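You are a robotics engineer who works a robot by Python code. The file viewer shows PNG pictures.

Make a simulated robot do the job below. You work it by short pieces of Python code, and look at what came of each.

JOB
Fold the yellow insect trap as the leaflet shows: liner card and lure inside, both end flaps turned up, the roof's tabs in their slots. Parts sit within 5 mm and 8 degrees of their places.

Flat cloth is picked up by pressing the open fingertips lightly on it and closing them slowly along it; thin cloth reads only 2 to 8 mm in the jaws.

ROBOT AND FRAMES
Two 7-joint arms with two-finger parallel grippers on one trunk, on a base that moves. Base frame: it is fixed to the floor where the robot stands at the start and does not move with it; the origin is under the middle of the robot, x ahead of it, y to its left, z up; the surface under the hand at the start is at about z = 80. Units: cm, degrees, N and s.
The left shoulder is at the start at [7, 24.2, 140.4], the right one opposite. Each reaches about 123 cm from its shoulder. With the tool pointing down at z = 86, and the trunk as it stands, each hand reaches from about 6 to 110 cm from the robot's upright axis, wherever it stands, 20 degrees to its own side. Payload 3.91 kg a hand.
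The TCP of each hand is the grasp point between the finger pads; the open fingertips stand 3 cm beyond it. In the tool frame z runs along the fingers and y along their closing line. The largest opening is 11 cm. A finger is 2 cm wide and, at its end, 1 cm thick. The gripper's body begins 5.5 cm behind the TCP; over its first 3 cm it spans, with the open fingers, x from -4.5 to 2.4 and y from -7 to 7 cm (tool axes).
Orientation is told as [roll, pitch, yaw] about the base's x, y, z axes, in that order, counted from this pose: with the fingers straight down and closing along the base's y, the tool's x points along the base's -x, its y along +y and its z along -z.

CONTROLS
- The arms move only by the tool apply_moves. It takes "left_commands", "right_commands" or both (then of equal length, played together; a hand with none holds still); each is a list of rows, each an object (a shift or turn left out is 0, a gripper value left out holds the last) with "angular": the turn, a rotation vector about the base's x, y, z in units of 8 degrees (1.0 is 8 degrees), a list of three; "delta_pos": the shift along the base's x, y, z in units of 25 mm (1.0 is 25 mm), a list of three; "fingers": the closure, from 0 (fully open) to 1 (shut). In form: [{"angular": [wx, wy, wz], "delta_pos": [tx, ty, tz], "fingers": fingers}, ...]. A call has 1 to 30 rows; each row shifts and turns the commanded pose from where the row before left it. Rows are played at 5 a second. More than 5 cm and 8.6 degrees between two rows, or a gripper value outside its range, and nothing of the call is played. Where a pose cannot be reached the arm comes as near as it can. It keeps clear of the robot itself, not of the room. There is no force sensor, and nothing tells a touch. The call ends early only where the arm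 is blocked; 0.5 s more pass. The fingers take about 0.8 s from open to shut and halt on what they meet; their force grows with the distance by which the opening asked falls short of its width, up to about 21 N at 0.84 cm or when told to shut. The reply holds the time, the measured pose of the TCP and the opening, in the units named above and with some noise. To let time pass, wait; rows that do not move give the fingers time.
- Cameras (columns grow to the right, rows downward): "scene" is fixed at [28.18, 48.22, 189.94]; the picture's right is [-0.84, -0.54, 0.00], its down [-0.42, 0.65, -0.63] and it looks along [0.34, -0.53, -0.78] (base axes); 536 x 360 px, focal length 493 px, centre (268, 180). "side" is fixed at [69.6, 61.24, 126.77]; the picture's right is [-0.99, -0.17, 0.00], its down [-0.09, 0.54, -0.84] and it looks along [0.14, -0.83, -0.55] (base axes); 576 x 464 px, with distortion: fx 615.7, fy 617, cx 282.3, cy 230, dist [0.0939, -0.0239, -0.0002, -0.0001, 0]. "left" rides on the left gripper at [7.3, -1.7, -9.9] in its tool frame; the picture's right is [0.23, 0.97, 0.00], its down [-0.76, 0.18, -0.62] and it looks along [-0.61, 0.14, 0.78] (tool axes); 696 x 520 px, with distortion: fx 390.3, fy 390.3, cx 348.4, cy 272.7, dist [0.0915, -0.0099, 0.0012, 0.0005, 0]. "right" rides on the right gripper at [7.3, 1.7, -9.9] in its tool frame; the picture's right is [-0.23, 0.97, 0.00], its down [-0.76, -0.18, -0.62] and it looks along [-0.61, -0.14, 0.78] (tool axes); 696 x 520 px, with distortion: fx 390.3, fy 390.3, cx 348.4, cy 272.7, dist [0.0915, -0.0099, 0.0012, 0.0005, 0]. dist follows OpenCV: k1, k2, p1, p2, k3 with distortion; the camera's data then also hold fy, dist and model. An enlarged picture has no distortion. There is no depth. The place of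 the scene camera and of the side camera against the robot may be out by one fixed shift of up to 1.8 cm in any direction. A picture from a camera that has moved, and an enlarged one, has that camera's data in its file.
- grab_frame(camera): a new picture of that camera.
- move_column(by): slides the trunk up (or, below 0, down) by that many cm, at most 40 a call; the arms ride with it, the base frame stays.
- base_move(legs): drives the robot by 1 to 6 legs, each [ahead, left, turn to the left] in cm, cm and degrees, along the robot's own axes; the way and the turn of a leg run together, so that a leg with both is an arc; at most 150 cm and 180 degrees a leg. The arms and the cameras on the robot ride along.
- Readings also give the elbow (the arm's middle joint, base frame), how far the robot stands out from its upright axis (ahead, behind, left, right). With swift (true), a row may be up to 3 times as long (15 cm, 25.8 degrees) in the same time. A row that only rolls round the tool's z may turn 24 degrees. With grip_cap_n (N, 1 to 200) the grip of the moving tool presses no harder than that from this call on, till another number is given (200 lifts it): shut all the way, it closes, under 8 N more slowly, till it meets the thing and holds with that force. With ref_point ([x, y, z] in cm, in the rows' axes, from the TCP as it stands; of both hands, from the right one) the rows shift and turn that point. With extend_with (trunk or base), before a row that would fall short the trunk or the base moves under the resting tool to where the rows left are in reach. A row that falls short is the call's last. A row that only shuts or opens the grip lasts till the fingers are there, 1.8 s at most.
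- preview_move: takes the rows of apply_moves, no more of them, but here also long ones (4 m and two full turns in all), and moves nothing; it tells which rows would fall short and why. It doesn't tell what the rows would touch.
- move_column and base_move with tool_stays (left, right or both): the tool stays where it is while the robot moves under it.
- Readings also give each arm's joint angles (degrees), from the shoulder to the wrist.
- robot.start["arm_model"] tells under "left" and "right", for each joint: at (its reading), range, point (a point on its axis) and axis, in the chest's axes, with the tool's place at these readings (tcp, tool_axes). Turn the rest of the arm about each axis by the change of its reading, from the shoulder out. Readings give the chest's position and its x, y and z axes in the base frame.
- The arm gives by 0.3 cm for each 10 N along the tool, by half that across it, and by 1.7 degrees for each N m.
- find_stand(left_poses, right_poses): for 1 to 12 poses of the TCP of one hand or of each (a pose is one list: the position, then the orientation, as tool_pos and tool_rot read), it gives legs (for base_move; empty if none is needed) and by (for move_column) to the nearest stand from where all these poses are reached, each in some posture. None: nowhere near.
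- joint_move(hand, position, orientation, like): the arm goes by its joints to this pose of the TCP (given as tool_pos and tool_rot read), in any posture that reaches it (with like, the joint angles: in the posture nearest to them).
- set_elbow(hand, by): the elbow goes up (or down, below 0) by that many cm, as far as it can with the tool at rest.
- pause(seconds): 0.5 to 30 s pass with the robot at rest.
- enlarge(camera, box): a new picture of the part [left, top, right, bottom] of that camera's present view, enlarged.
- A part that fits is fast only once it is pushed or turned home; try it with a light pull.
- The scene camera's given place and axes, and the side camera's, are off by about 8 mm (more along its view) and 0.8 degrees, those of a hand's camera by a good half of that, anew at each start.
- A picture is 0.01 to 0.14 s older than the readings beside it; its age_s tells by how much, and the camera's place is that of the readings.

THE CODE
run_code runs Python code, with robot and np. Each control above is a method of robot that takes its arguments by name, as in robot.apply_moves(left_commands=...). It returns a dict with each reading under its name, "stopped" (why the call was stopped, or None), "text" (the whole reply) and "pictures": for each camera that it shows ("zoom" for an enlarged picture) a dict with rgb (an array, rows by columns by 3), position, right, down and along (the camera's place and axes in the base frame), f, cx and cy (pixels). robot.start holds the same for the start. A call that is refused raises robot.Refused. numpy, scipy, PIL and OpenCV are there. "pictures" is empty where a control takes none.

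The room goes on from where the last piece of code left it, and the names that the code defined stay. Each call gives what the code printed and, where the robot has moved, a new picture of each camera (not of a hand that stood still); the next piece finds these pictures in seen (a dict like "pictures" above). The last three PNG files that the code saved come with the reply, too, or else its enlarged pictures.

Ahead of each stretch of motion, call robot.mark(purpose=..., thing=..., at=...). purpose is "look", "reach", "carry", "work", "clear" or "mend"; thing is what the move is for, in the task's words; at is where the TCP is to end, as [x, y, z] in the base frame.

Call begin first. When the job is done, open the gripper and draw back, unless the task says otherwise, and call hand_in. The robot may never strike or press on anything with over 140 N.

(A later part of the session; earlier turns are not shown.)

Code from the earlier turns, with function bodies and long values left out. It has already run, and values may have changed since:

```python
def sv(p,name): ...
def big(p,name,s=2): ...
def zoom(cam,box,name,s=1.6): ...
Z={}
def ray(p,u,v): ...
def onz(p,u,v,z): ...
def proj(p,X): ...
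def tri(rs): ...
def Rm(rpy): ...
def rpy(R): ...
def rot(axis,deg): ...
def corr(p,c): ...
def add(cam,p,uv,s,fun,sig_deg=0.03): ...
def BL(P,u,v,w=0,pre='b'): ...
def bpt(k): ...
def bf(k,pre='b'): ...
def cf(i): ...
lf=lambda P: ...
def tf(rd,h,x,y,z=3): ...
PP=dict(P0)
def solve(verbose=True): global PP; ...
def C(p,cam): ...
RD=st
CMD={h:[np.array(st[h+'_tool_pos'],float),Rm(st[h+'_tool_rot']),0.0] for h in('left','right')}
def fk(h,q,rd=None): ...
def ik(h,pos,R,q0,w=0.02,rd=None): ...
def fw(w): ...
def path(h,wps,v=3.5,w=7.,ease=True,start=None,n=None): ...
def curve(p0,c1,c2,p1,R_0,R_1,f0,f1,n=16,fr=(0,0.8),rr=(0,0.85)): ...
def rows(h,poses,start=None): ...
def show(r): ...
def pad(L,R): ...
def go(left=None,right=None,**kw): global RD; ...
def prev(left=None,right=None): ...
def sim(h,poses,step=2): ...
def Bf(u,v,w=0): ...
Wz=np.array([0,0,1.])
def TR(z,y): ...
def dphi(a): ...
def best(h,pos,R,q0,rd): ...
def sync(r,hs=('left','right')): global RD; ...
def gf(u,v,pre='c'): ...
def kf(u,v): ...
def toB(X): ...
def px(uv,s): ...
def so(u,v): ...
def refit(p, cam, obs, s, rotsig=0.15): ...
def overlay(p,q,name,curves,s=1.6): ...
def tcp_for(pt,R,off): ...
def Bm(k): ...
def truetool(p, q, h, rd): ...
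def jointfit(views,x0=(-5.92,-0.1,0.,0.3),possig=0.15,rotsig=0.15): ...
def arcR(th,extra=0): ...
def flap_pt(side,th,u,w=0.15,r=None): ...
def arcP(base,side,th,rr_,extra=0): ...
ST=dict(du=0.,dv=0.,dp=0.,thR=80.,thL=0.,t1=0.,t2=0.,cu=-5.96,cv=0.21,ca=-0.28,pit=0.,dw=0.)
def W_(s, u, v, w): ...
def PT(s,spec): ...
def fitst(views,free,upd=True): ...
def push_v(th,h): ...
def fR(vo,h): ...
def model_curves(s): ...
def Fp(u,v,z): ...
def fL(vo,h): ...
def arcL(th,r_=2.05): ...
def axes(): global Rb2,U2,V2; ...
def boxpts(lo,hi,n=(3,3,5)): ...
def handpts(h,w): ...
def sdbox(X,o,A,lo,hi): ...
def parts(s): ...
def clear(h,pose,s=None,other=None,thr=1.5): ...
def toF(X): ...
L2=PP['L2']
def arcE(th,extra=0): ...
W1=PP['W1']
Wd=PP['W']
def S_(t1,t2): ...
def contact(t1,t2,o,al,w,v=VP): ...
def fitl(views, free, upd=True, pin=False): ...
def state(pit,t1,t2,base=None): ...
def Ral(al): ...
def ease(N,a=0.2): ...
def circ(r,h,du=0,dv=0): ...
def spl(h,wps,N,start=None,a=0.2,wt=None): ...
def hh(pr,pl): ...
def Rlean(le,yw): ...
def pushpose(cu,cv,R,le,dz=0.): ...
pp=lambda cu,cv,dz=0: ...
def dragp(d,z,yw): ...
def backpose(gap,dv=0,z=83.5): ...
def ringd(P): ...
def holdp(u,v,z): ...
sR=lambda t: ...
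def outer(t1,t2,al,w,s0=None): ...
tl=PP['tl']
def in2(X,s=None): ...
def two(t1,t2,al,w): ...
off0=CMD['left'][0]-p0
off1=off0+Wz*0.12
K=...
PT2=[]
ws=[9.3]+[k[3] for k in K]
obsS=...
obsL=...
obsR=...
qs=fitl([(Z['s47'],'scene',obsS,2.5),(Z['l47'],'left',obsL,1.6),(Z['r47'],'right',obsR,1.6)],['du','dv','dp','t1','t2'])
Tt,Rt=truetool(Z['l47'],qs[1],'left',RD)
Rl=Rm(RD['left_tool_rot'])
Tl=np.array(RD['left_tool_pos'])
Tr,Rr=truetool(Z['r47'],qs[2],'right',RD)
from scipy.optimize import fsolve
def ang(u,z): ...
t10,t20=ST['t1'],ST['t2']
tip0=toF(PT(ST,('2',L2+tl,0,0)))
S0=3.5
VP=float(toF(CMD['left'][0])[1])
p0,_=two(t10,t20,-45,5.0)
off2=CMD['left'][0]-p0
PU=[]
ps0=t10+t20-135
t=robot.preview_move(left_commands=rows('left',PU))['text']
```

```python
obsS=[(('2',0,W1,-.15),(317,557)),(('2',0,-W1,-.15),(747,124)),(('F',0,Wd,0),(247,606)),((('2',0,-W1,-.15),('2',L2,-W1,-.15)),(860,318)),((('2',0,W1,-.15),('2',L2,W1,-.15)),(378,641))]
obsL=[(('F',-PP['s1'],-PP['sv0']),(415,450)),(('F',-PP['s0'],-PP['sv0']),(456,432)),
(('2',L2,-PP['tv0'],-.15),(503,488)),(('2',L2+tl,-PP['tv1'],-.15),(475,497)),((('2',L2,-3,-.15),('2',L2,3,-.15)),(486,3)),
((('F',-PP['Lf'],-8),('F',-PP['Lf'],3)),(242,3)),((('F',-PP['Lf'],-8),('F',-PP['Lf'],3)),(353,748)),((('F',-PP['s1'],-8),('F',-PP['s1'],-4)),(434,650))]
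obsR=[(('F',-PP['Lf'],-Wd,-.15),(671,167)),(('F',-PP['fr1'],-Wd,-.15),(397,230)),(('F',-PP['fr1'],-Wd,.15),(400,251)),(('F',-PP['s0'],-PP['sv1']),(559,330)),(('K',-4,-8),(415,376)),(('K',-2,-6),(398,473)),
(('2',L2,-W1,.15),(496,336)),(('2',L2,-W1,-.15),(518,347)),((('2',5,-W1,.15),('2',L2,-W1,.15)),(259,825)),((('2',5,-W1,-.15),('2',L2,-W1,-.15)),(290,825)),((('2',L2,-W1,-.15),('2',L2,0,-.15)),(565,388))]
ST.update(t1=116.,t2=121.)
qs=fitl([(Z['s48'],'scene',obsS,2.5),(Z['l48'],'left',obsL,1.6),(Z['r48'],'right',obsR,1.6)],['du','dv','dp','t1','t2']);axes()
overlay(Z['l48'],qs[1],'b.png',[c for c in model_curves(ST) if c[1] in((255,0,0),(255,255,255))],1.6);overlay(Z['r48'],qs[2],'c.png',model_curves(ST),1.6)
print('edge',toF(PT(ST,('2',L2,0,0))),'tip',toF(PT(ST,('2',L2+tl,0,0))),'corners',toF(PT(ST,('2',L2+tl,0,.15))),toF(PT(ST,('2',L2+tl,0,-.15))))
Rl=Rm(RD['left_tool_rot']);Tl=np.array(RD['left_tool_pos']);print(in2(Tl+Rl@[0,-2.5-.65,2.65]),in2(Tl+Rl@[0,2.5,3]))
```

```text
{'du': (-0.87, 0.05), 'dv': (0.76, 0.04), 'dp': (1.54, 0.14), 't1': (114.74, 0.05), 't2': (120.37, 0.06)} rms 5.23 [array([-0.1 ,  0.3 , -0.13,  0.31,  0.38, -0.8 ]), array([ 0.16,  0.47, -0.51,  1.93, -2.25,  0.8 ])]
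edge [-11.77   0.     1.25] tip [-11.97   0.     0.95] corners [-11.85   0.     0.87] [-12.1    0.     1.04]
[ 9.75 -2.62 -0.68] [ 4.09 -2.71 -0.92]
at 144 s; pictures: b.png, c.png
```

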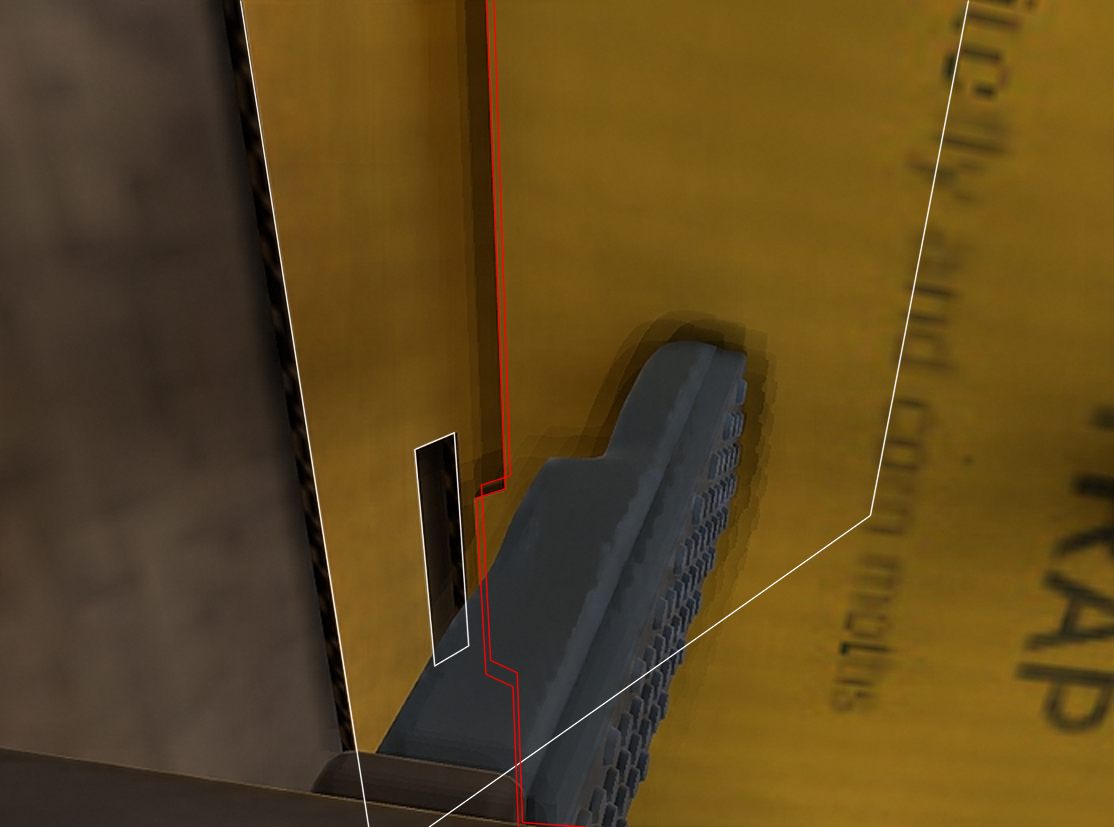

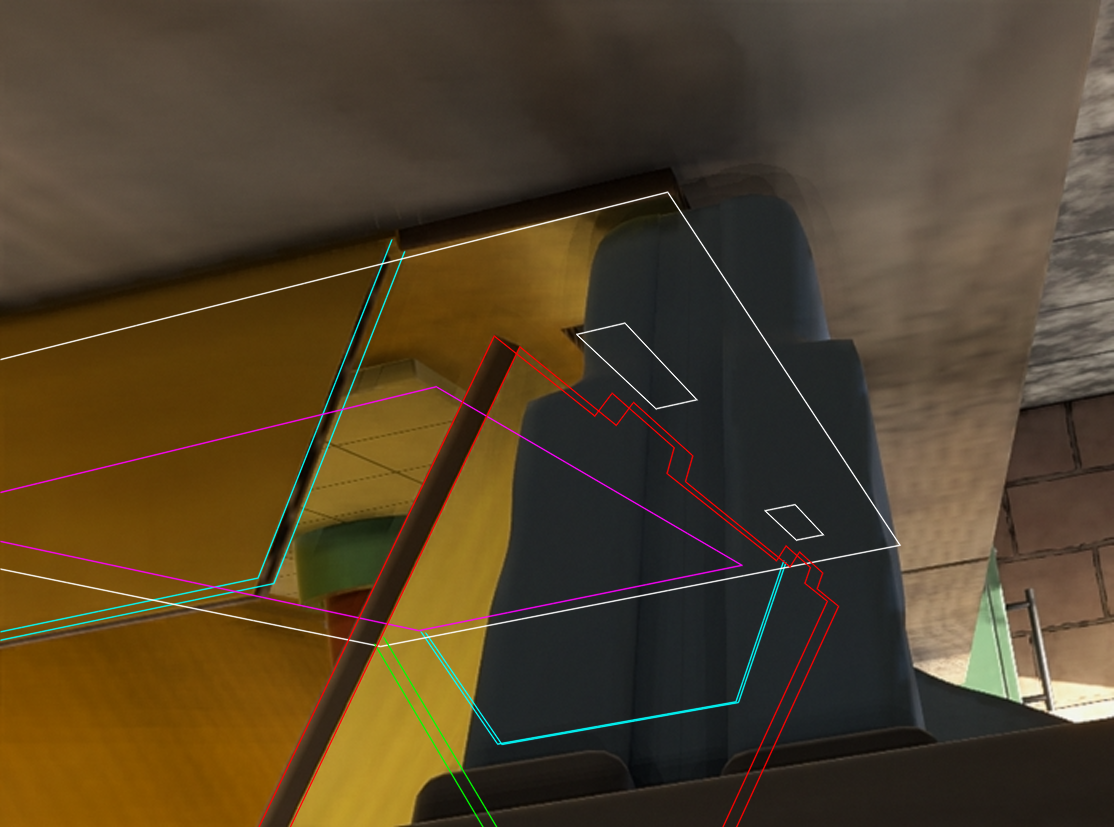

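```python
obsR2=[o for o in obsR if o[0]!=('K',-2,-6)]
ST.update(dp=0.1,du=-0.95,dv=0.6)
qs=fitl([(Z['s48'],'scene',obsS,2.5),(Z['l48'],'left',obsL,1.6),(Z['r48'],'right',obsR2,1.6)],['du','dv','dp','t1','t2']);axes()
overlay(Z['r48'],qs[2],'c.png',model_curves(ST),1.6)
print('edge',toF(PT(ST,('2',L2,0,0))),'tip',toF(PT(ST,('2',L2+tl,0,0))),'corners',toF(PT(ST,('2',L2+tl,0,.15))),toF(PT(ST,('2',L2+tl,0,-.15))))
print(in2(Tl+Rl@[0,-2.5-.65,2.65]),in2(Tl+Rl@[0,2.5,3]))
qR=qs[2]
def onv(q,uv,s,v):
    z=np.array(px(uv,s)).ravel();d=np.array(q['along'])+np.array(q['right'])*(z[0]-q['cx'])/q['f']+np.array(q['down'])*(z[1]-q['cy'])/q['f'];o=toF(q['position']);d=Rb2.T@d;return o+d*(v-o[1])/d[1]
for uv in((496,336),(518,347),(671,167),(397,230),(400,251)): print(uv,onv(qR,uv,1.6,-11.04))
```

```text
{'du': (-0.98, 0.05), 'dv': (0.63, 0.05), 'dp': (0.1, 0.15), 't1': (114.86, 0.05), 't2': (120.45, 0.06)} rms 1.22 [array([-0.11,  0.22, -0.17, -0.09, -0.28, -0.14]), array([-0.12, -0.14, -0.4 , -0.01,  0.37,  0.34])]
edge [-11.76  -0.     1.21] tip [-11.96   0.     0.92] corners [-11.84   0.     0.83] [-12.09  -0.     1.  ]
[ 9.62 -2.78 -0.55] [ 3.96 -2.78 -0.77]
(496, 336) [-11.65 -11.04   1.15]
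(518, 347) [-11.85 -11.04   1.3 ]
(671, 167) [-13.6  -11.04  -0.17]
(397, 230) [-10.79 -11.04  -0.13]
(400, 251) [-10.8  -11.04   0.09]
at 144 s; pictures: c.png
```

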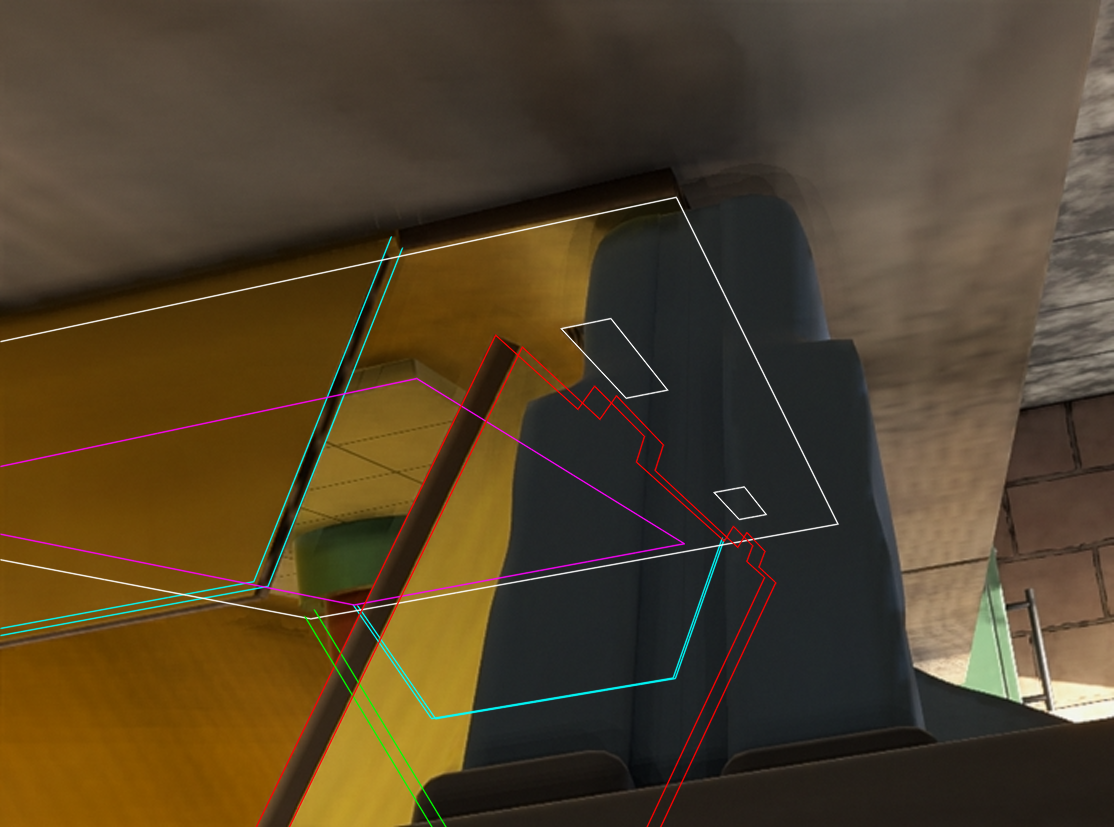

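```python
S0=3.93;t10,t20=ST['t1'],ST['t2'];al0=-61.
Rc=CMD['left'][1];pc=CMD['left'][0].copy()
def cpt(t1,t2): return PT(S_(t1,t2),('2',9.6,VP,-.5))
c0=cpt(t10,t20);offc=np.array([0,-3.15,2.65]);cc=pc+Rc@offc
def posefor(u,z,extra=0):
    t1,t2=ang(u,z);Q=rot(V2,-(t1+t2-t10-t20)*0.9);R=Q@Rc;d=-0.5*U2-0.866*Wz
    return (cc+cpt(t1,t2)-c0+d*extra-R@offc,R,fw(5.0))
PV=[posefor(-11.95,0.8),posefor(-11.92,0.5),posefor(-11.9,0.2),posefor(-11.98,0.0),posefor(-12.05,-0.13,0.12),posefor(-12.05,-0.13,0.32),posefor(-12.05,-0.13,0.42)]
print(ang(-12.05,-0.13));print([toF(P[0]).round(2) for P in PV]);print(clear('left',PV[-1],S_(119.5,120),other=CMD['right'],thr=2.5))
robot.mark(purpose='work',thing="roof's tabs",at=PV[-1][0].round(1).tolist())
go(left=PV);RD49=RD
Z['s49']=zoom('scene',[170,205,300,340],'a.png',2.5)
Z['r49']=zoom('right',[200,130,420,350],'c.png',1.6)
Z['l49']=zoom('left',[60,60,340,330],'b.png',1.6)
```

```text
[120.01 120.16]
[array([-11.67,  -3.09,   7.19]), array([-11.81,  -3.09,   6.9 ]), array([-11.95,  -3.09,   6.6 ]), array([-12.11,  -3.09,   6.4 ]), array([-12.28,  -3.09,   6.16]), array([-12.38,  -3.09,   5.99]), array([-12.43,  -3.09,   5.9 ])]
{'f+:p2': 0.43, 'f-:card': 1.53, 'f-:p2': -0.15, 'f-:table': 1.52, 'hands': 5.1}
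t 145.4 stopped None
left [62.65, 3.45, 86.08] [65.3, -0.1, -96.2] w 4.95 err [-0.14  0.15  0.23] [-0.05  0.38 -0.09] q [87.8, -1.8, -117.0, 122.6, 15.9, -103.6, 31.4] el [67.33, 46.3, 113.25]
right [60.54, -5.3, 83.11] [-0.1, -42.6, 83.9] w 0.01 err [-0.09  0.08  0.51] [ 0.59 -0.14 -0.18] q [-44.1, 108.0, 9.3, 133.1, 118.3, -20.4, -59.8] el [36.26, -51.52, 127.0]
chest [8.99, 21.27, 117.16] [70.0, 27.0, 31.4, 85.7]
at 145 s; pictures: scene, left, side, a.png, c.png, b.png
```

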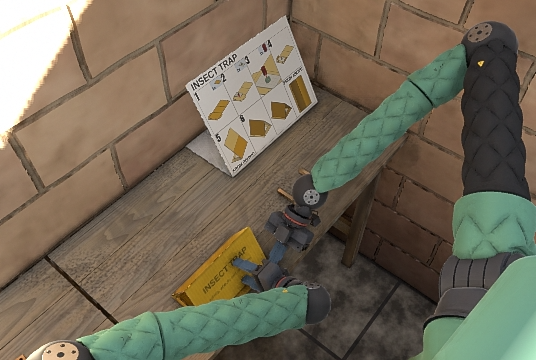

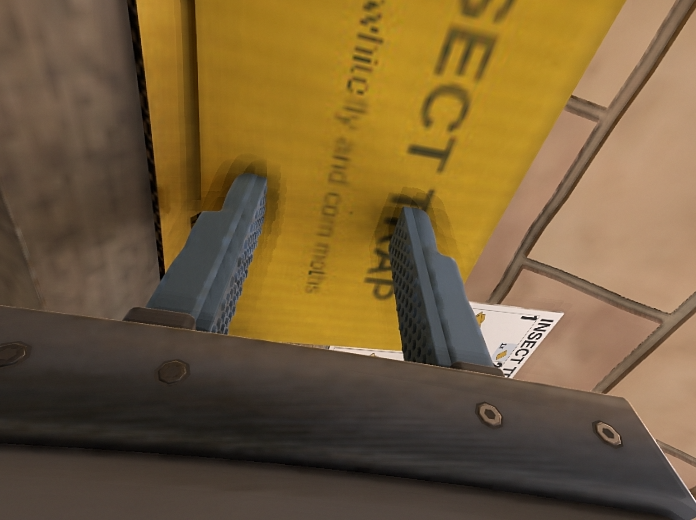

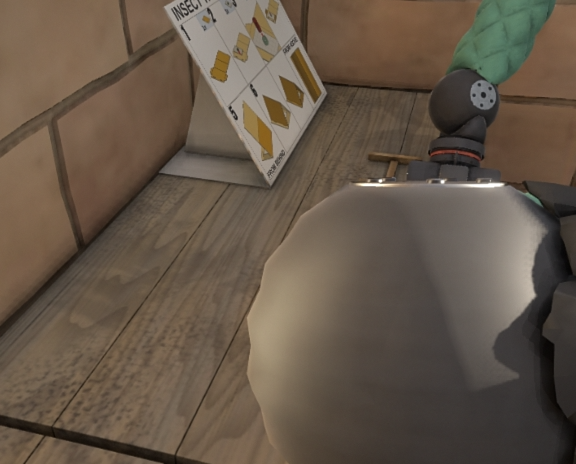

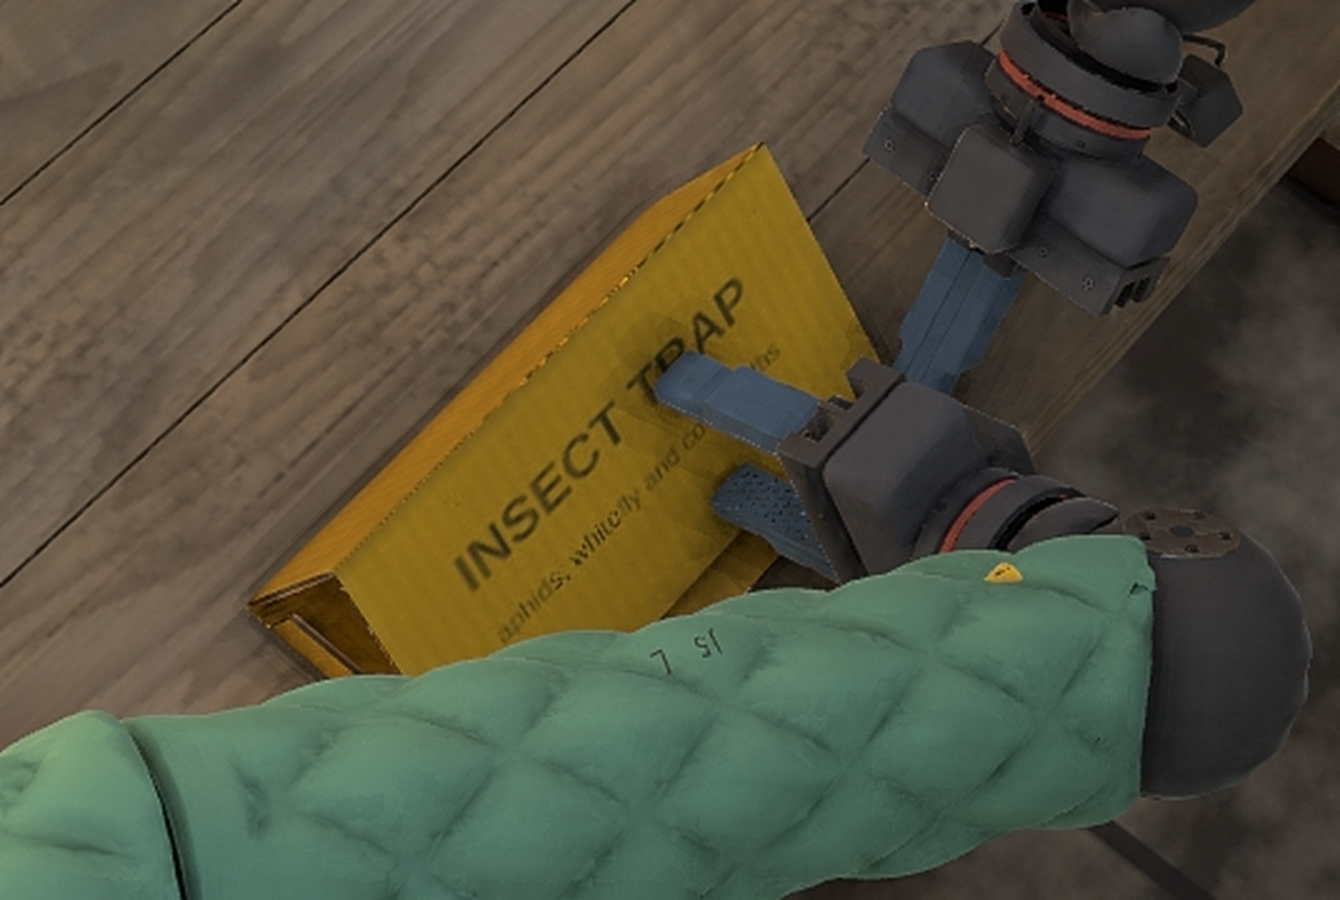

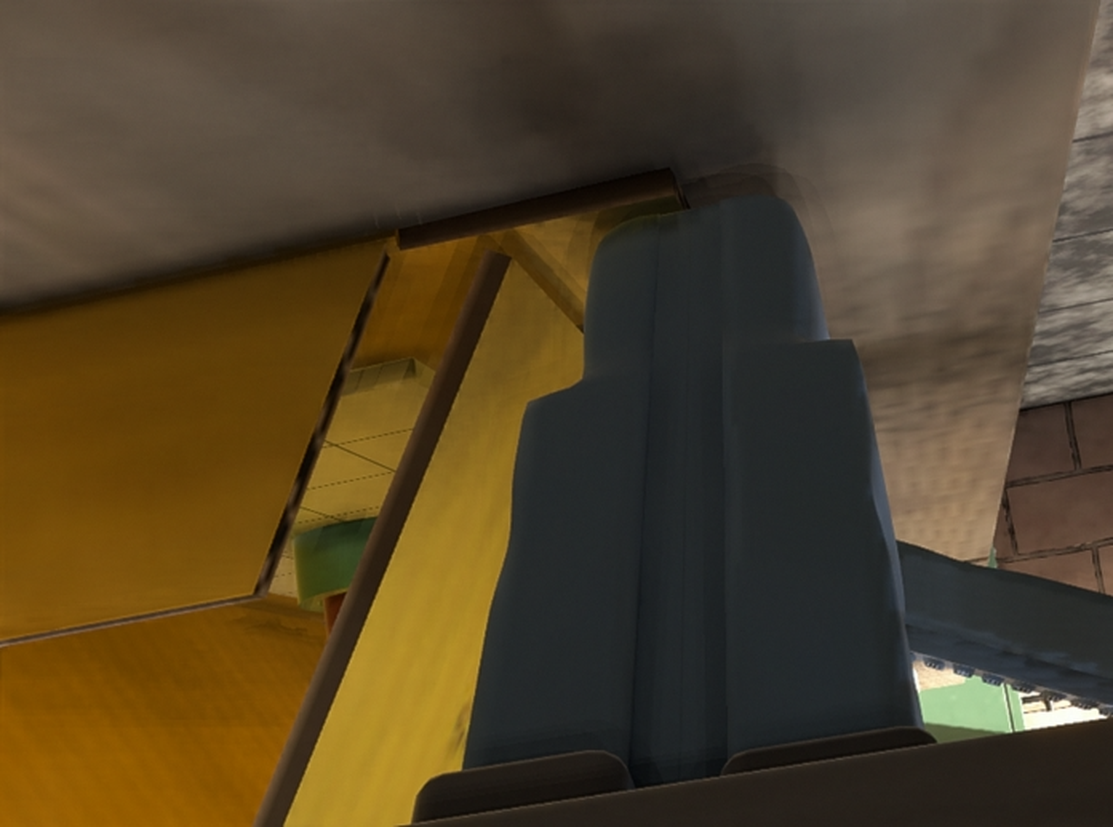

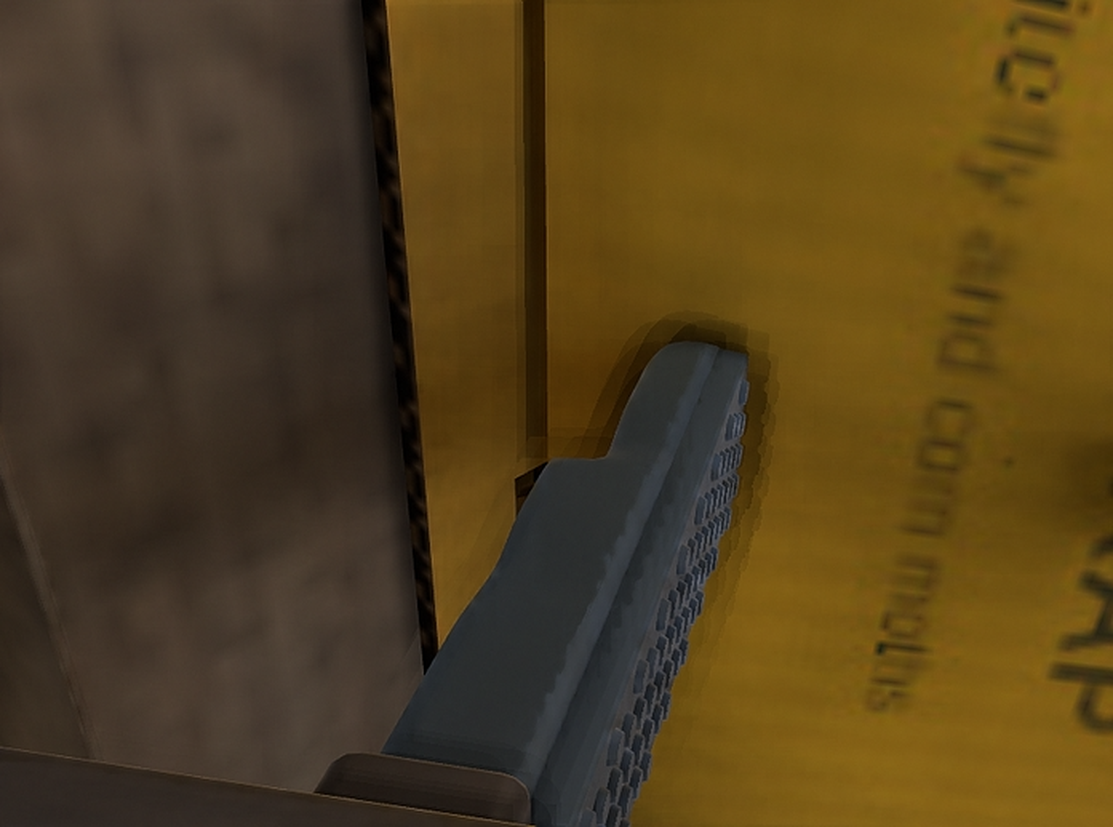

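```python
for uv in((484,251),(511,257),(256,825),(283,825)): print(uv,onv(qR,uv,1.6,-11.04))
Z['r49b']=zoom('right',[250,160,340,230],'c.png',1.6)
Z['l49b']=zoom('left',[140,160,240,250],'b.png',1.6)
obsR=[(('F',-PP['Lf'],-Wd,-.15),(671,167)),(('F',-PP['fr1'],-Wd,-.15),(397,229)),(('F',-PP['fr1'],-Wd,.1),(400,250)),(('K',-4,-8),(415,376)),
(('2',L2,-W1,.125),(484,251)),(('2',L2,-W1,-.125),(511,257)),((('2',5,-W1,.125),('2',L2,-W1,.125)),(256,825)),((('2',5,-W1,-.125),('2',L2,-W1,-.125)),(283,825)),((('2',L2,-W1,-.125),('2',L2,0,-.125)),(583,331))]
obsS=[(('2',0,W1,-.15),(336,573)),(('2',0,-W1,-.15),(762,143)),(('F',0,Wd,0),(247,605)),((('2',0,-W1,-.15),('2',L2,-W1,-.15)),(880,362)),((('2',0,W1,-.15),('2',L2,W1,-.15)),(401,673))]
ST.update(t1=119.,t2=121.)
qs=fitl([(Z['s49'],'scene',obsS,2.5),(Z['r49'],'right',obsR,1.6)],['du','dv','dp','t1','t2'])
print('edge',toF(PT(ST,('2',L2,0,0))),'tip',toF(PT(ST,('2',L2+tl,0,0))),'corners',toF(PT(ST,('2',L2+tl,0,.125))),toF(PT(ST,('2',L2+tl,0,-.125))))
Rl=Rm(RD['left_tool_rot']);Tl=np.array(RD['left_tool_pos']);print(in2(Tl+Rl@[0,-2.5-.65,2.65]),in2(Tl+Rl@[0,2.5,3]))
```

```text
(484, 251) [-11.64 -11.04   0.27]
(511, 257) [-11.9  -11.04   0.39]
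(256, 825) [ -8.66 -11.04   5.43]
(283, 825) [ -8.93 -11.04   5.47]
{'du': (-0.95, 0.05), 'dv': (0.61, 0.05), 'dp': (0.23, 0.17), 't1': (119.1, 0.06), 't2': (120.66, 0.06)} rms 1.15 [array([-0.12, -0.21, -0.4 , -0.25,  0.1 ,  0.22])]
edge [-11.78  -0.03   0.32] tip [-11.96  -0.03   0.01] corners [-11.85  -0.03  -0.06] [-12.07  -0.03   0.07]
[10.07 -2.92 -0.72] [ 4.41 -2.92 -0.92]
at 145 s; pictures: c.png, b.png
```

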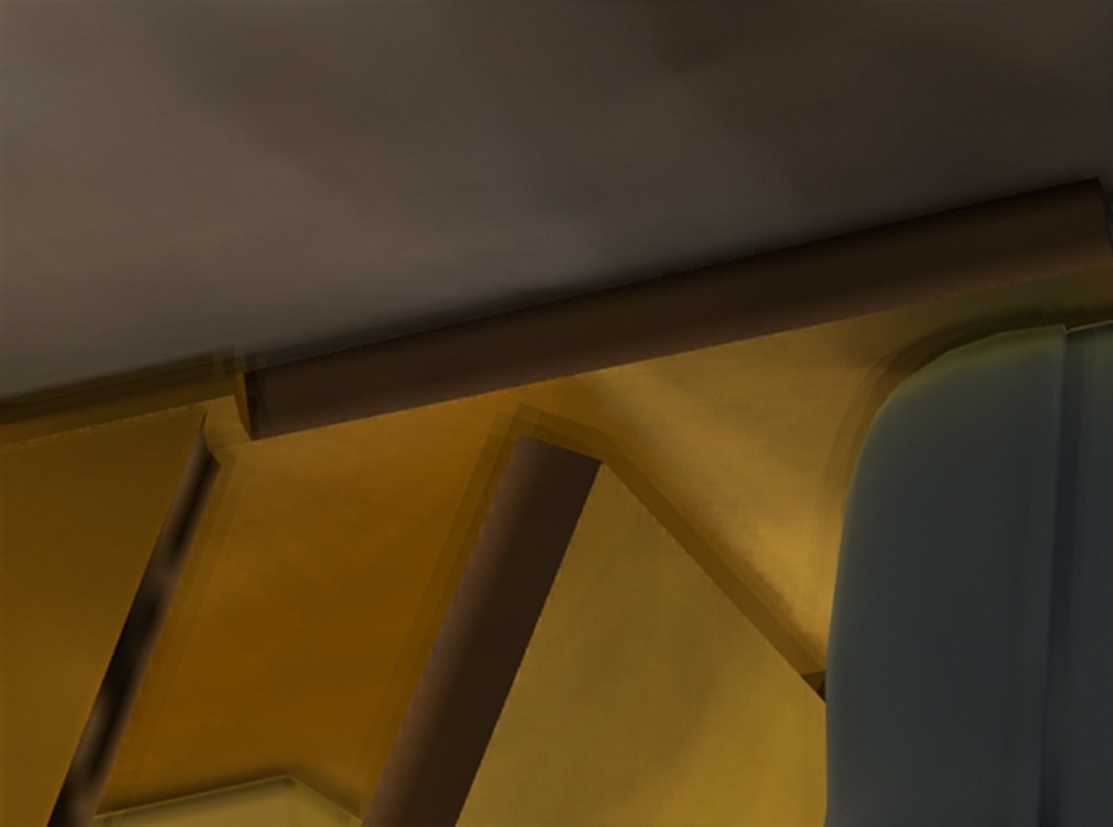

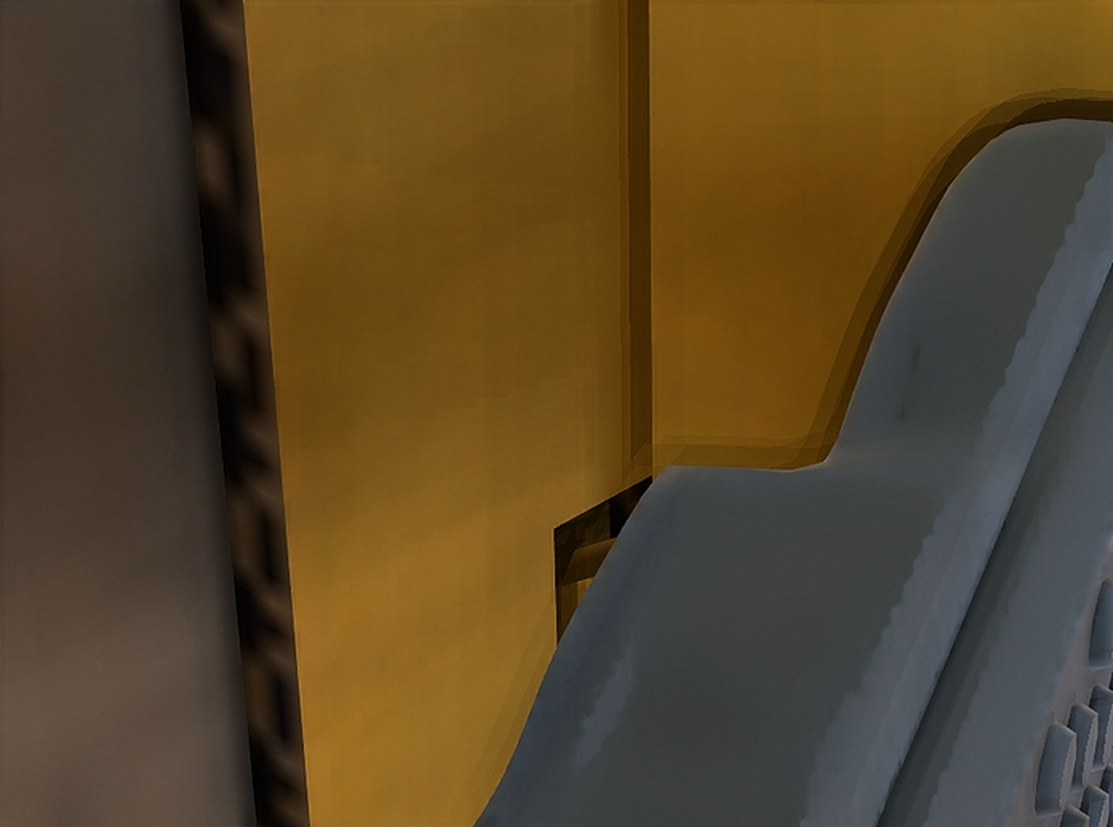

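```python
p,Rr,f_=CMD['left'];dd=-0.5*U2-0.866*Wz;nn=-0.866*U2+0.5*Wz
PW=[(p+nn*a+dd*b,Rr,f_) for a,b in((0.08,0.08),(0.2,0.16),(0.35,0.2),(0.5,0.2),(0.55,0.2))]
robot.mark(purpose='work',thing="roof's tabs",at=PW[-1][0].round(1).tolist())
go(left=PW);RD50=RD
Z['r50']=zoom('right',[200,130,420,350],'a.png',1.6)
Z['r50b']=zoom('right',[250,160,340,230],'c.png',1.6)
Z['l50']=zoom('left',[60,60,340,330],'b.png',1.6)
```

```text
t 146.7 stopped None
left [62.16, 3.45, 86.08] [65.3, -0.1, -96.2] w 5.0 err [-0.06  0.08  0.13] [-0.05  0.38 -0.09] q [87.5, -2.0, -117.0, 123.1, 15.8, -104.4, 31.5] el [66.97, 46.09, 113.32]
right [60.54, -5.3, 83.1] [-0.1, -42.6, 83.9] w 0.01 err [-0.09  0.08  0.5 ] [ 0.59 -0.14 -0.18] q [-44.0, 108.0, 9.2, 133.2, 118.3, -20.4, -59.7] el [36.26, -51.52, 127.0]
chest [9.03, 21.25, 117.15] [70.0, 27.0, 31.3, 85.7]
at 147 s; pictures: scene, left, side, a.png, c.png, b.png
```

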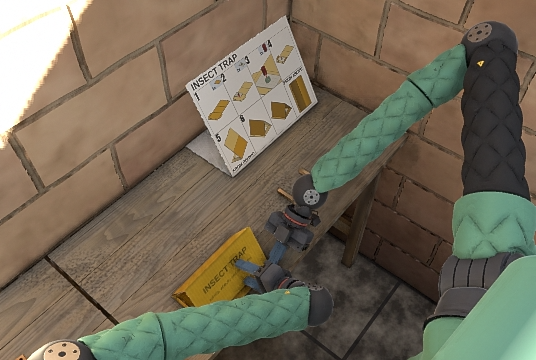

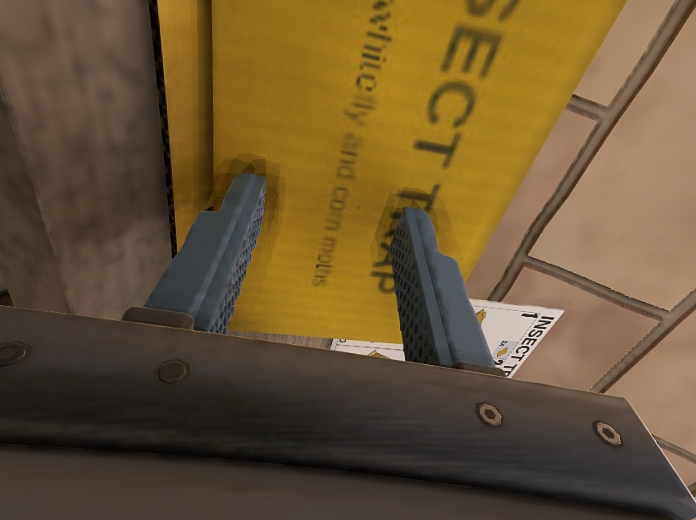

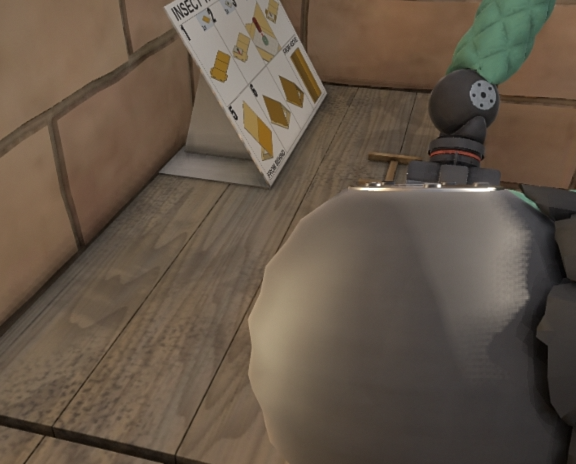

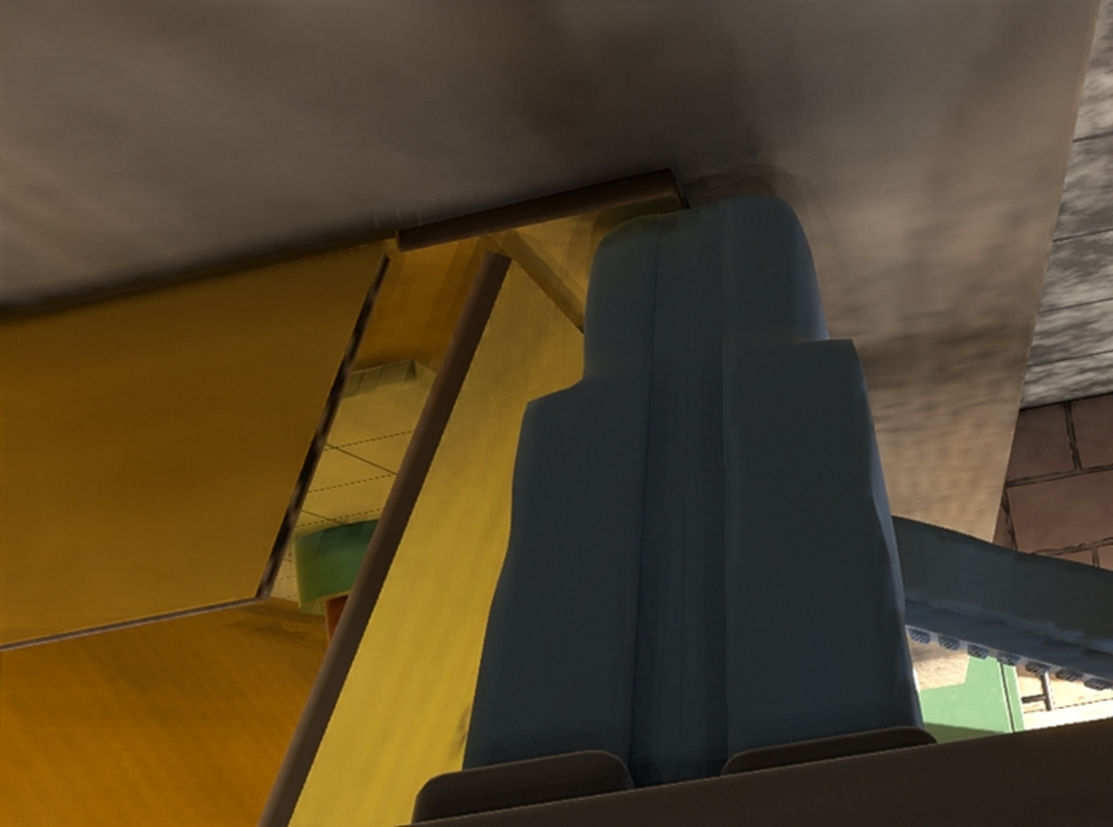

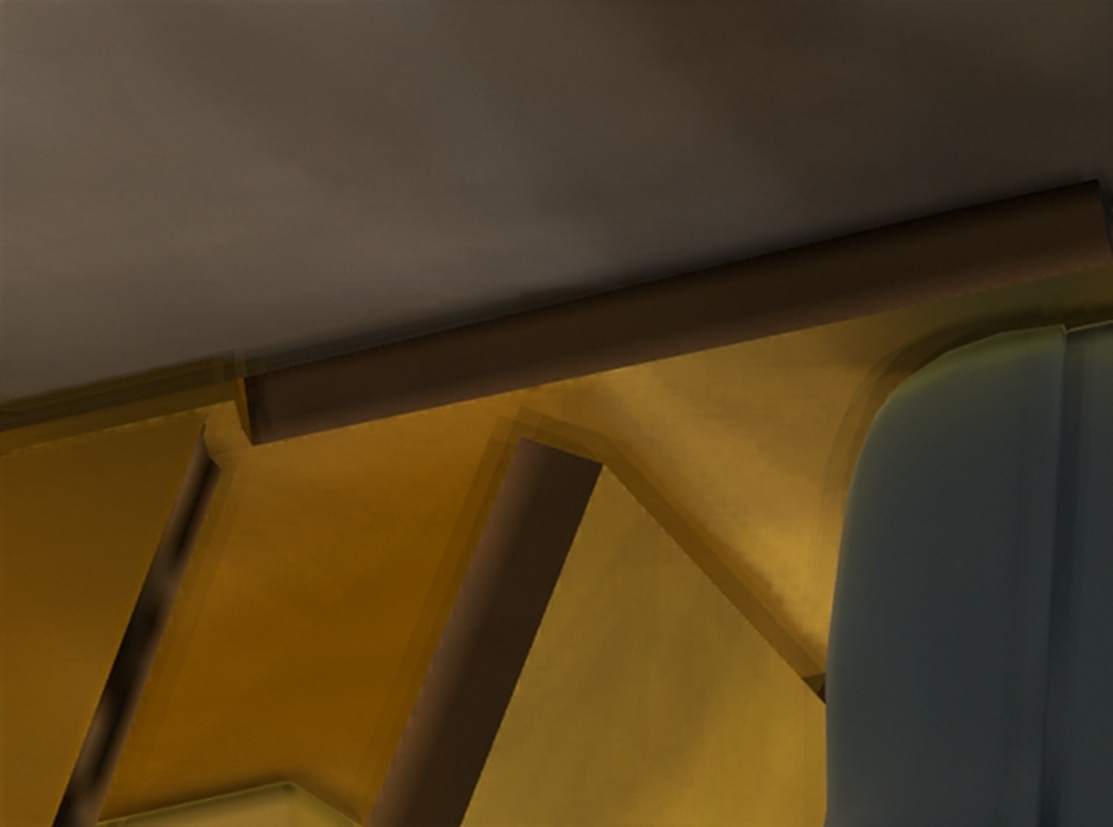

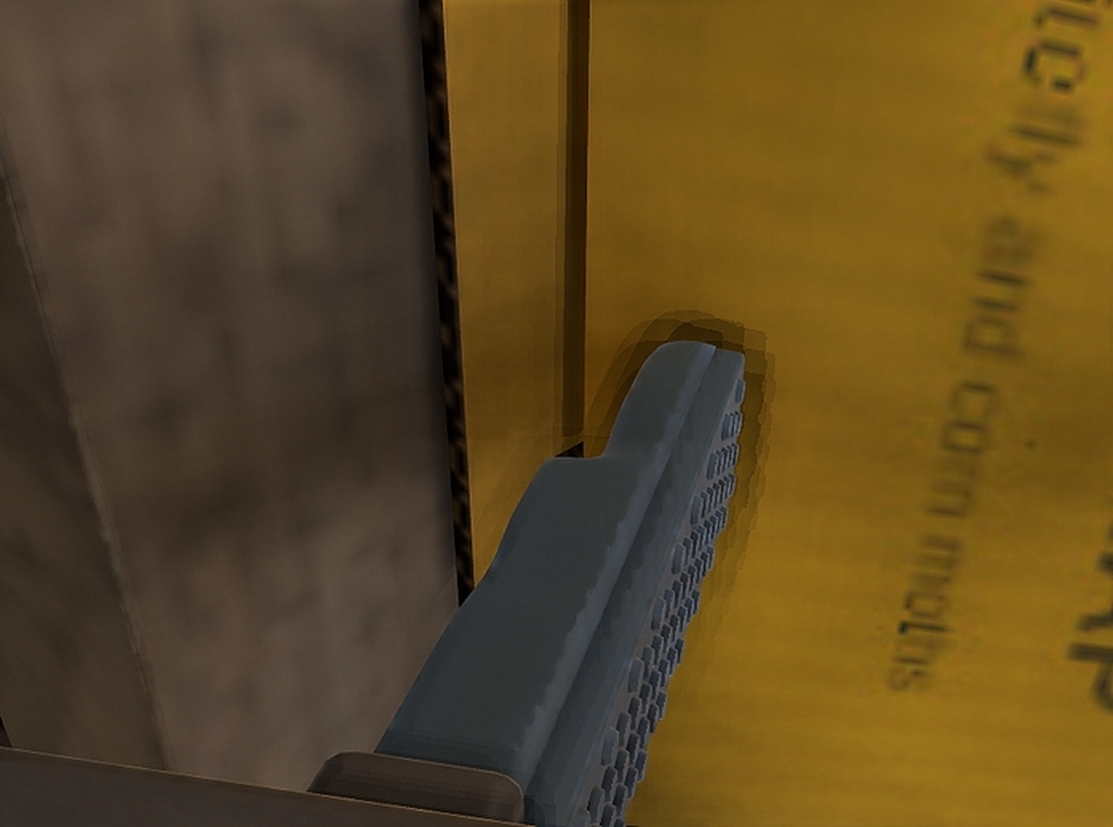

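```python
p,Rr,f_=CMD['left'];base0=W_(ST,0,0,0)
F_=lambda u,v,z:base0+Rb2@np.array([u,v,z],float)
PXl=spl('left',[(p+nn*2.5+Wz*.5,Ral(-62),f_),(F_(-17.5,3,13),Ral(-48),0.2),(F_(-17,15,19),Ral(-30),0.)],14,wt=[1,1.3,1.8])
p,Rr,f_=CMD['right']
PXr=spl('right',[(p+Wz*1.3,Rr,1.),(F_(-15.5,-14,7.5),Rlean(39,-1),1.),(F_(-21,-18,17),Rlean(25,-4),0.)],14,wt=[1.1,1,2.2])
for a,b in list(zip(PXl,PXr))[::2]+[(PXl[-1],PXr[-1])]:
    print(toF(a[0]).round(1),clear('left',a,ST,other=b,thr=1.5),toF(b[0]).round(1),round(b[2],2),clear('right',b,ST,thr=1.0))
sim('left',PXl,4);sim('right',PXr,3)
print(robot.preview_move(left_commands=rows('left',PXl),right_commands=rows('right',PXr))['text'])
```

```text
[-13.2  -3.1   6.1] {'f+:p2': 1.24, 'f-:p2': 0.65, 'hands': 5.1} [-13.7 -11.9   2.7] 1.0 {'f+:table': -0.19, 'f-:p2': 0.78, 'f-:table': -0.19}
[-14.4  -3.1   6.8] {'hands': 5.1} [-13.7 -11.9   3.1] 1.0 {'f+:table': 0.3, 'f-:p2': 0.79, 'f-:table': 0.3}
[-15.8  -2.4   8.8] {'hands': 6.1} [-13.9 -12.2   4.7] 1.0 {}
[-17.2   1.5  12. ] {'hands': 12.0} [-15.6 -14.1   7.7] 0.98 {}
[-17.7   5.8  14.7] {'hands': 17.1} [-17.3 -15.6  10.8] 0.63 {}
[-17.6  10.6  17.2] {'hands': 22.4} [-19.3 -16.9  14.1] 0.28 {}
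[-17.1  14.5  18.8] {'hands': 26.7} [-20.8 -17.9  16.7] 0.03 {}
[-17.  15.  19.] {'hands': 27.2} [-21. -18.  17.] 0.0 {}
0 [62.05  3.37 86.  ] [  87.   -2. -117.  122.   16. -103.   31.] 0.0 el [ 66.58  45.95 113.26]
4 [59.54  4.3  88.71] [  88.    0. -112.  126.   23. -103.   29.] 0.0 el [ 66.61  47.69 113.99]
8 [58.55 12.71 94.68] [  91.   13. -103.  135.   42.  -97.   22.] 0.0 el [ 65.07  59.4  117.41]
12 [60.12 21.27 98.75] [ 93.  26. -96. 137.  59. -90.  11.] 0.0 el [ 60.52  71.12 120.15]
13 [60.27 21.77 98.95] [ 94.  27. -96. 137.  59. -90.  10.] 0.0 el [ 60.18  71.75 120.27]
0 [60.63 -5.38 82.61] [-48. 109.  13. 131. 120. -21. -61.] 0.01 el [ 37.21 -51.54 126.65]
3 [60.63 -5.38 83.72] [-46. 109.  12. 132. 120. -22. -60.] 0.0 el [ 36.55 -51.73 127.04]
6 [58.46 -7.31 87.64] [-28. 110.  -4. 136. 118. -23. -55.] 0.01 el [ 32.97 -51.87 131.75]
9 [55.57 -9.17 92.36] [-14. 120. -14. 141. 119. -23. -51.] 0.0 el [ 30.79 -48.58 141.54]
12 [ 52.88 -10.5   96.61] [ -6. 126. -19. 144. 122. -27. -50.] 2.35 el [ 27.17 -45.9  147.57]
13 [ 52.67 -10.59  96.95] [ -5. 127. -19. 144. 123. -27. -50.] 2.94 el [ 26.94 -45.62 148.04]
right hand would fall short: row 12, 13 (row 12: joint 4 at its end (1 is at the shoulder); short by 1.4 cm and 2.0 degrees; the last pose is in reach with the trunk moved by 10.0 cm; with extend_with the robot looks for a place from which the rows are in reach)
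at 147 s; pictures: scene, side
```

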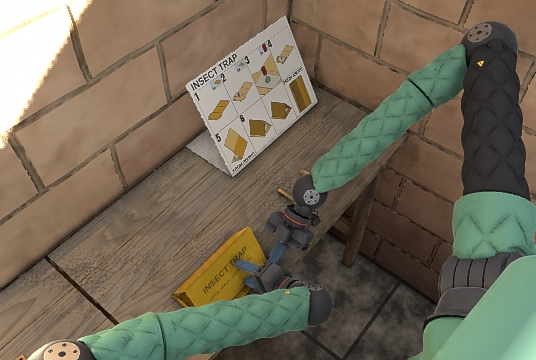

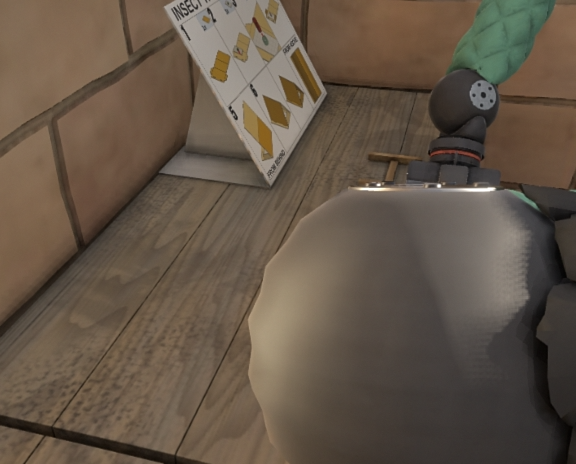

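```python
p,Rr,f_=CMD['left']
PXl=spl('left',[(p+nn*2.5+Wz*.3,Ral(-62),f_),(F_(-23,0,14),Ral(-48),0.)],12,wt=[1,2.6])
p,Rr,f_=CMD['right']
PXr=spl('right',[(p+Wz*1.3,Rr,1.),(F_(-14.6,-14,7),Rlean(39,-1),1.),(F_(-14,-20,16),Rlean(28,0),0.)],12,wt=[1.2,1,2.0])
for a,b in list(zip(PXl,PXr))[::2]+[(PXl[-1],PXr[-1])]:
    print(toF(a[0]).round(1),clear('left',a,ST,other=b,thr=1.5),toF(b[0]).round(1),round(b[2],2),clear('right',b,ST,thr=1.0))
print(clear('left',PXl[-1],ST,thr=12),clear('right',PXr[-1],ST,thr=12))
sim('left',PXl,4);sim('right',PXr,2)
print(robot.preview_move(left_commands=rows('left',PXl),right_commands=rows('right',PXr))['text'])
```

```text
[-13.2  -3.1   6.1] {'f+:p2': 1.25, 'f-:p2': 0.66, 'hands': 5.2} [-13.7 -11.9   2.7] 1.0 {'f+:table': -0.18, 'f-:p2': 0.78, 'f-:table': -0.18}
[-14.4  -3.1   7. ] {'hands': 5.1} [-13.7 -11.9   3.3] 1.0 {'f+:table': 0.46, 'f-:p2': 0.78, 'f-:table': 0.46}
[-16.3  -2.9   8.4] {'hands': 6.0} [-14.1 -12.6   5.1] 1.0 {}
[-18.4  -2.3  10. ] {'hands': 9.1} [-14.5 -14.8   8.3] 0.83 {}
[-20.7  -1.3  12. ] {'hands': 12.9} [-14.3 -17.3  12. ] 0.39 {}
[-22.7  -0.2  13.8] {'hands': 15.6} [-14.  -19.7  15.5] 0.05 {}
[-23.   0.  14.] {'hands': 16.0} [-14. -20.  16.] 0.0 {}
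{'f-:table': 10.1} {'f-:p1': 7.67, 'f-:p2': 7.6}
0 [62.07  3.37 86.05] [  87.   -2. -117.  122.   16. -103.   31.] 0.0 el [ 66.59  45.97 113.29]
4 [59.02  3.85 88.32] [  87.   -1. -113.  126.   22. -104.   30.] 0.0 el [ 66.6   46.74 113.62]
8 [54.83  6.02 91.94] [  87.    2. -107.  132.   32. -106.   29.] 0.0 el [ 66.57  48.81 114.05]
11 [52.66  7.52 93.95] [  88.    3. -103.  135.   37. -107.   29.] 0.0 el [ 66.51  49.93 114.27]
0 [60.63 -5.38 82.61] [-48. 109.  13. 131. 120. -21. -61.] 0.01 el [ 37.21 -51.54 126.65]
2 [60.63 -5.38 83.26] [-47. 109.  12. 132. 120. -21. -61.] 0.0 el [ 36.83 -51.65 126.88]
4 [60.13 -5.98 85.06] [-40. 109.   7. 133. 119. -22. -58.] 0.01 el [ 35.62 -51.74 128.69]
6 [59.45 -8.14 88.2 ] [-27. 111.  -3. 135. 118. -26. -55.] 0.0 el [ 32.94 -51.69 132.37]
8 [ 59.42 -10.63  91.94] [-16. 114. -10. 136. 121. -30. -56.] 0.0 el [ 30.56 -50.79 136.94]
10 [ 59.41 -13.01  95.45] [ -8. 117. -14. 136. 124. -35. -57.] 0.0 el [ 27.92 -49.93 140.4 ]
11 [ 59.41 -13.35  95.95] [ -7. 118. -15. 135. 124. -36. -57.] 0.0 el [ 27.52 -49.81 140.83]
every row is in reach
at 147 s; pictures: scene, side
```

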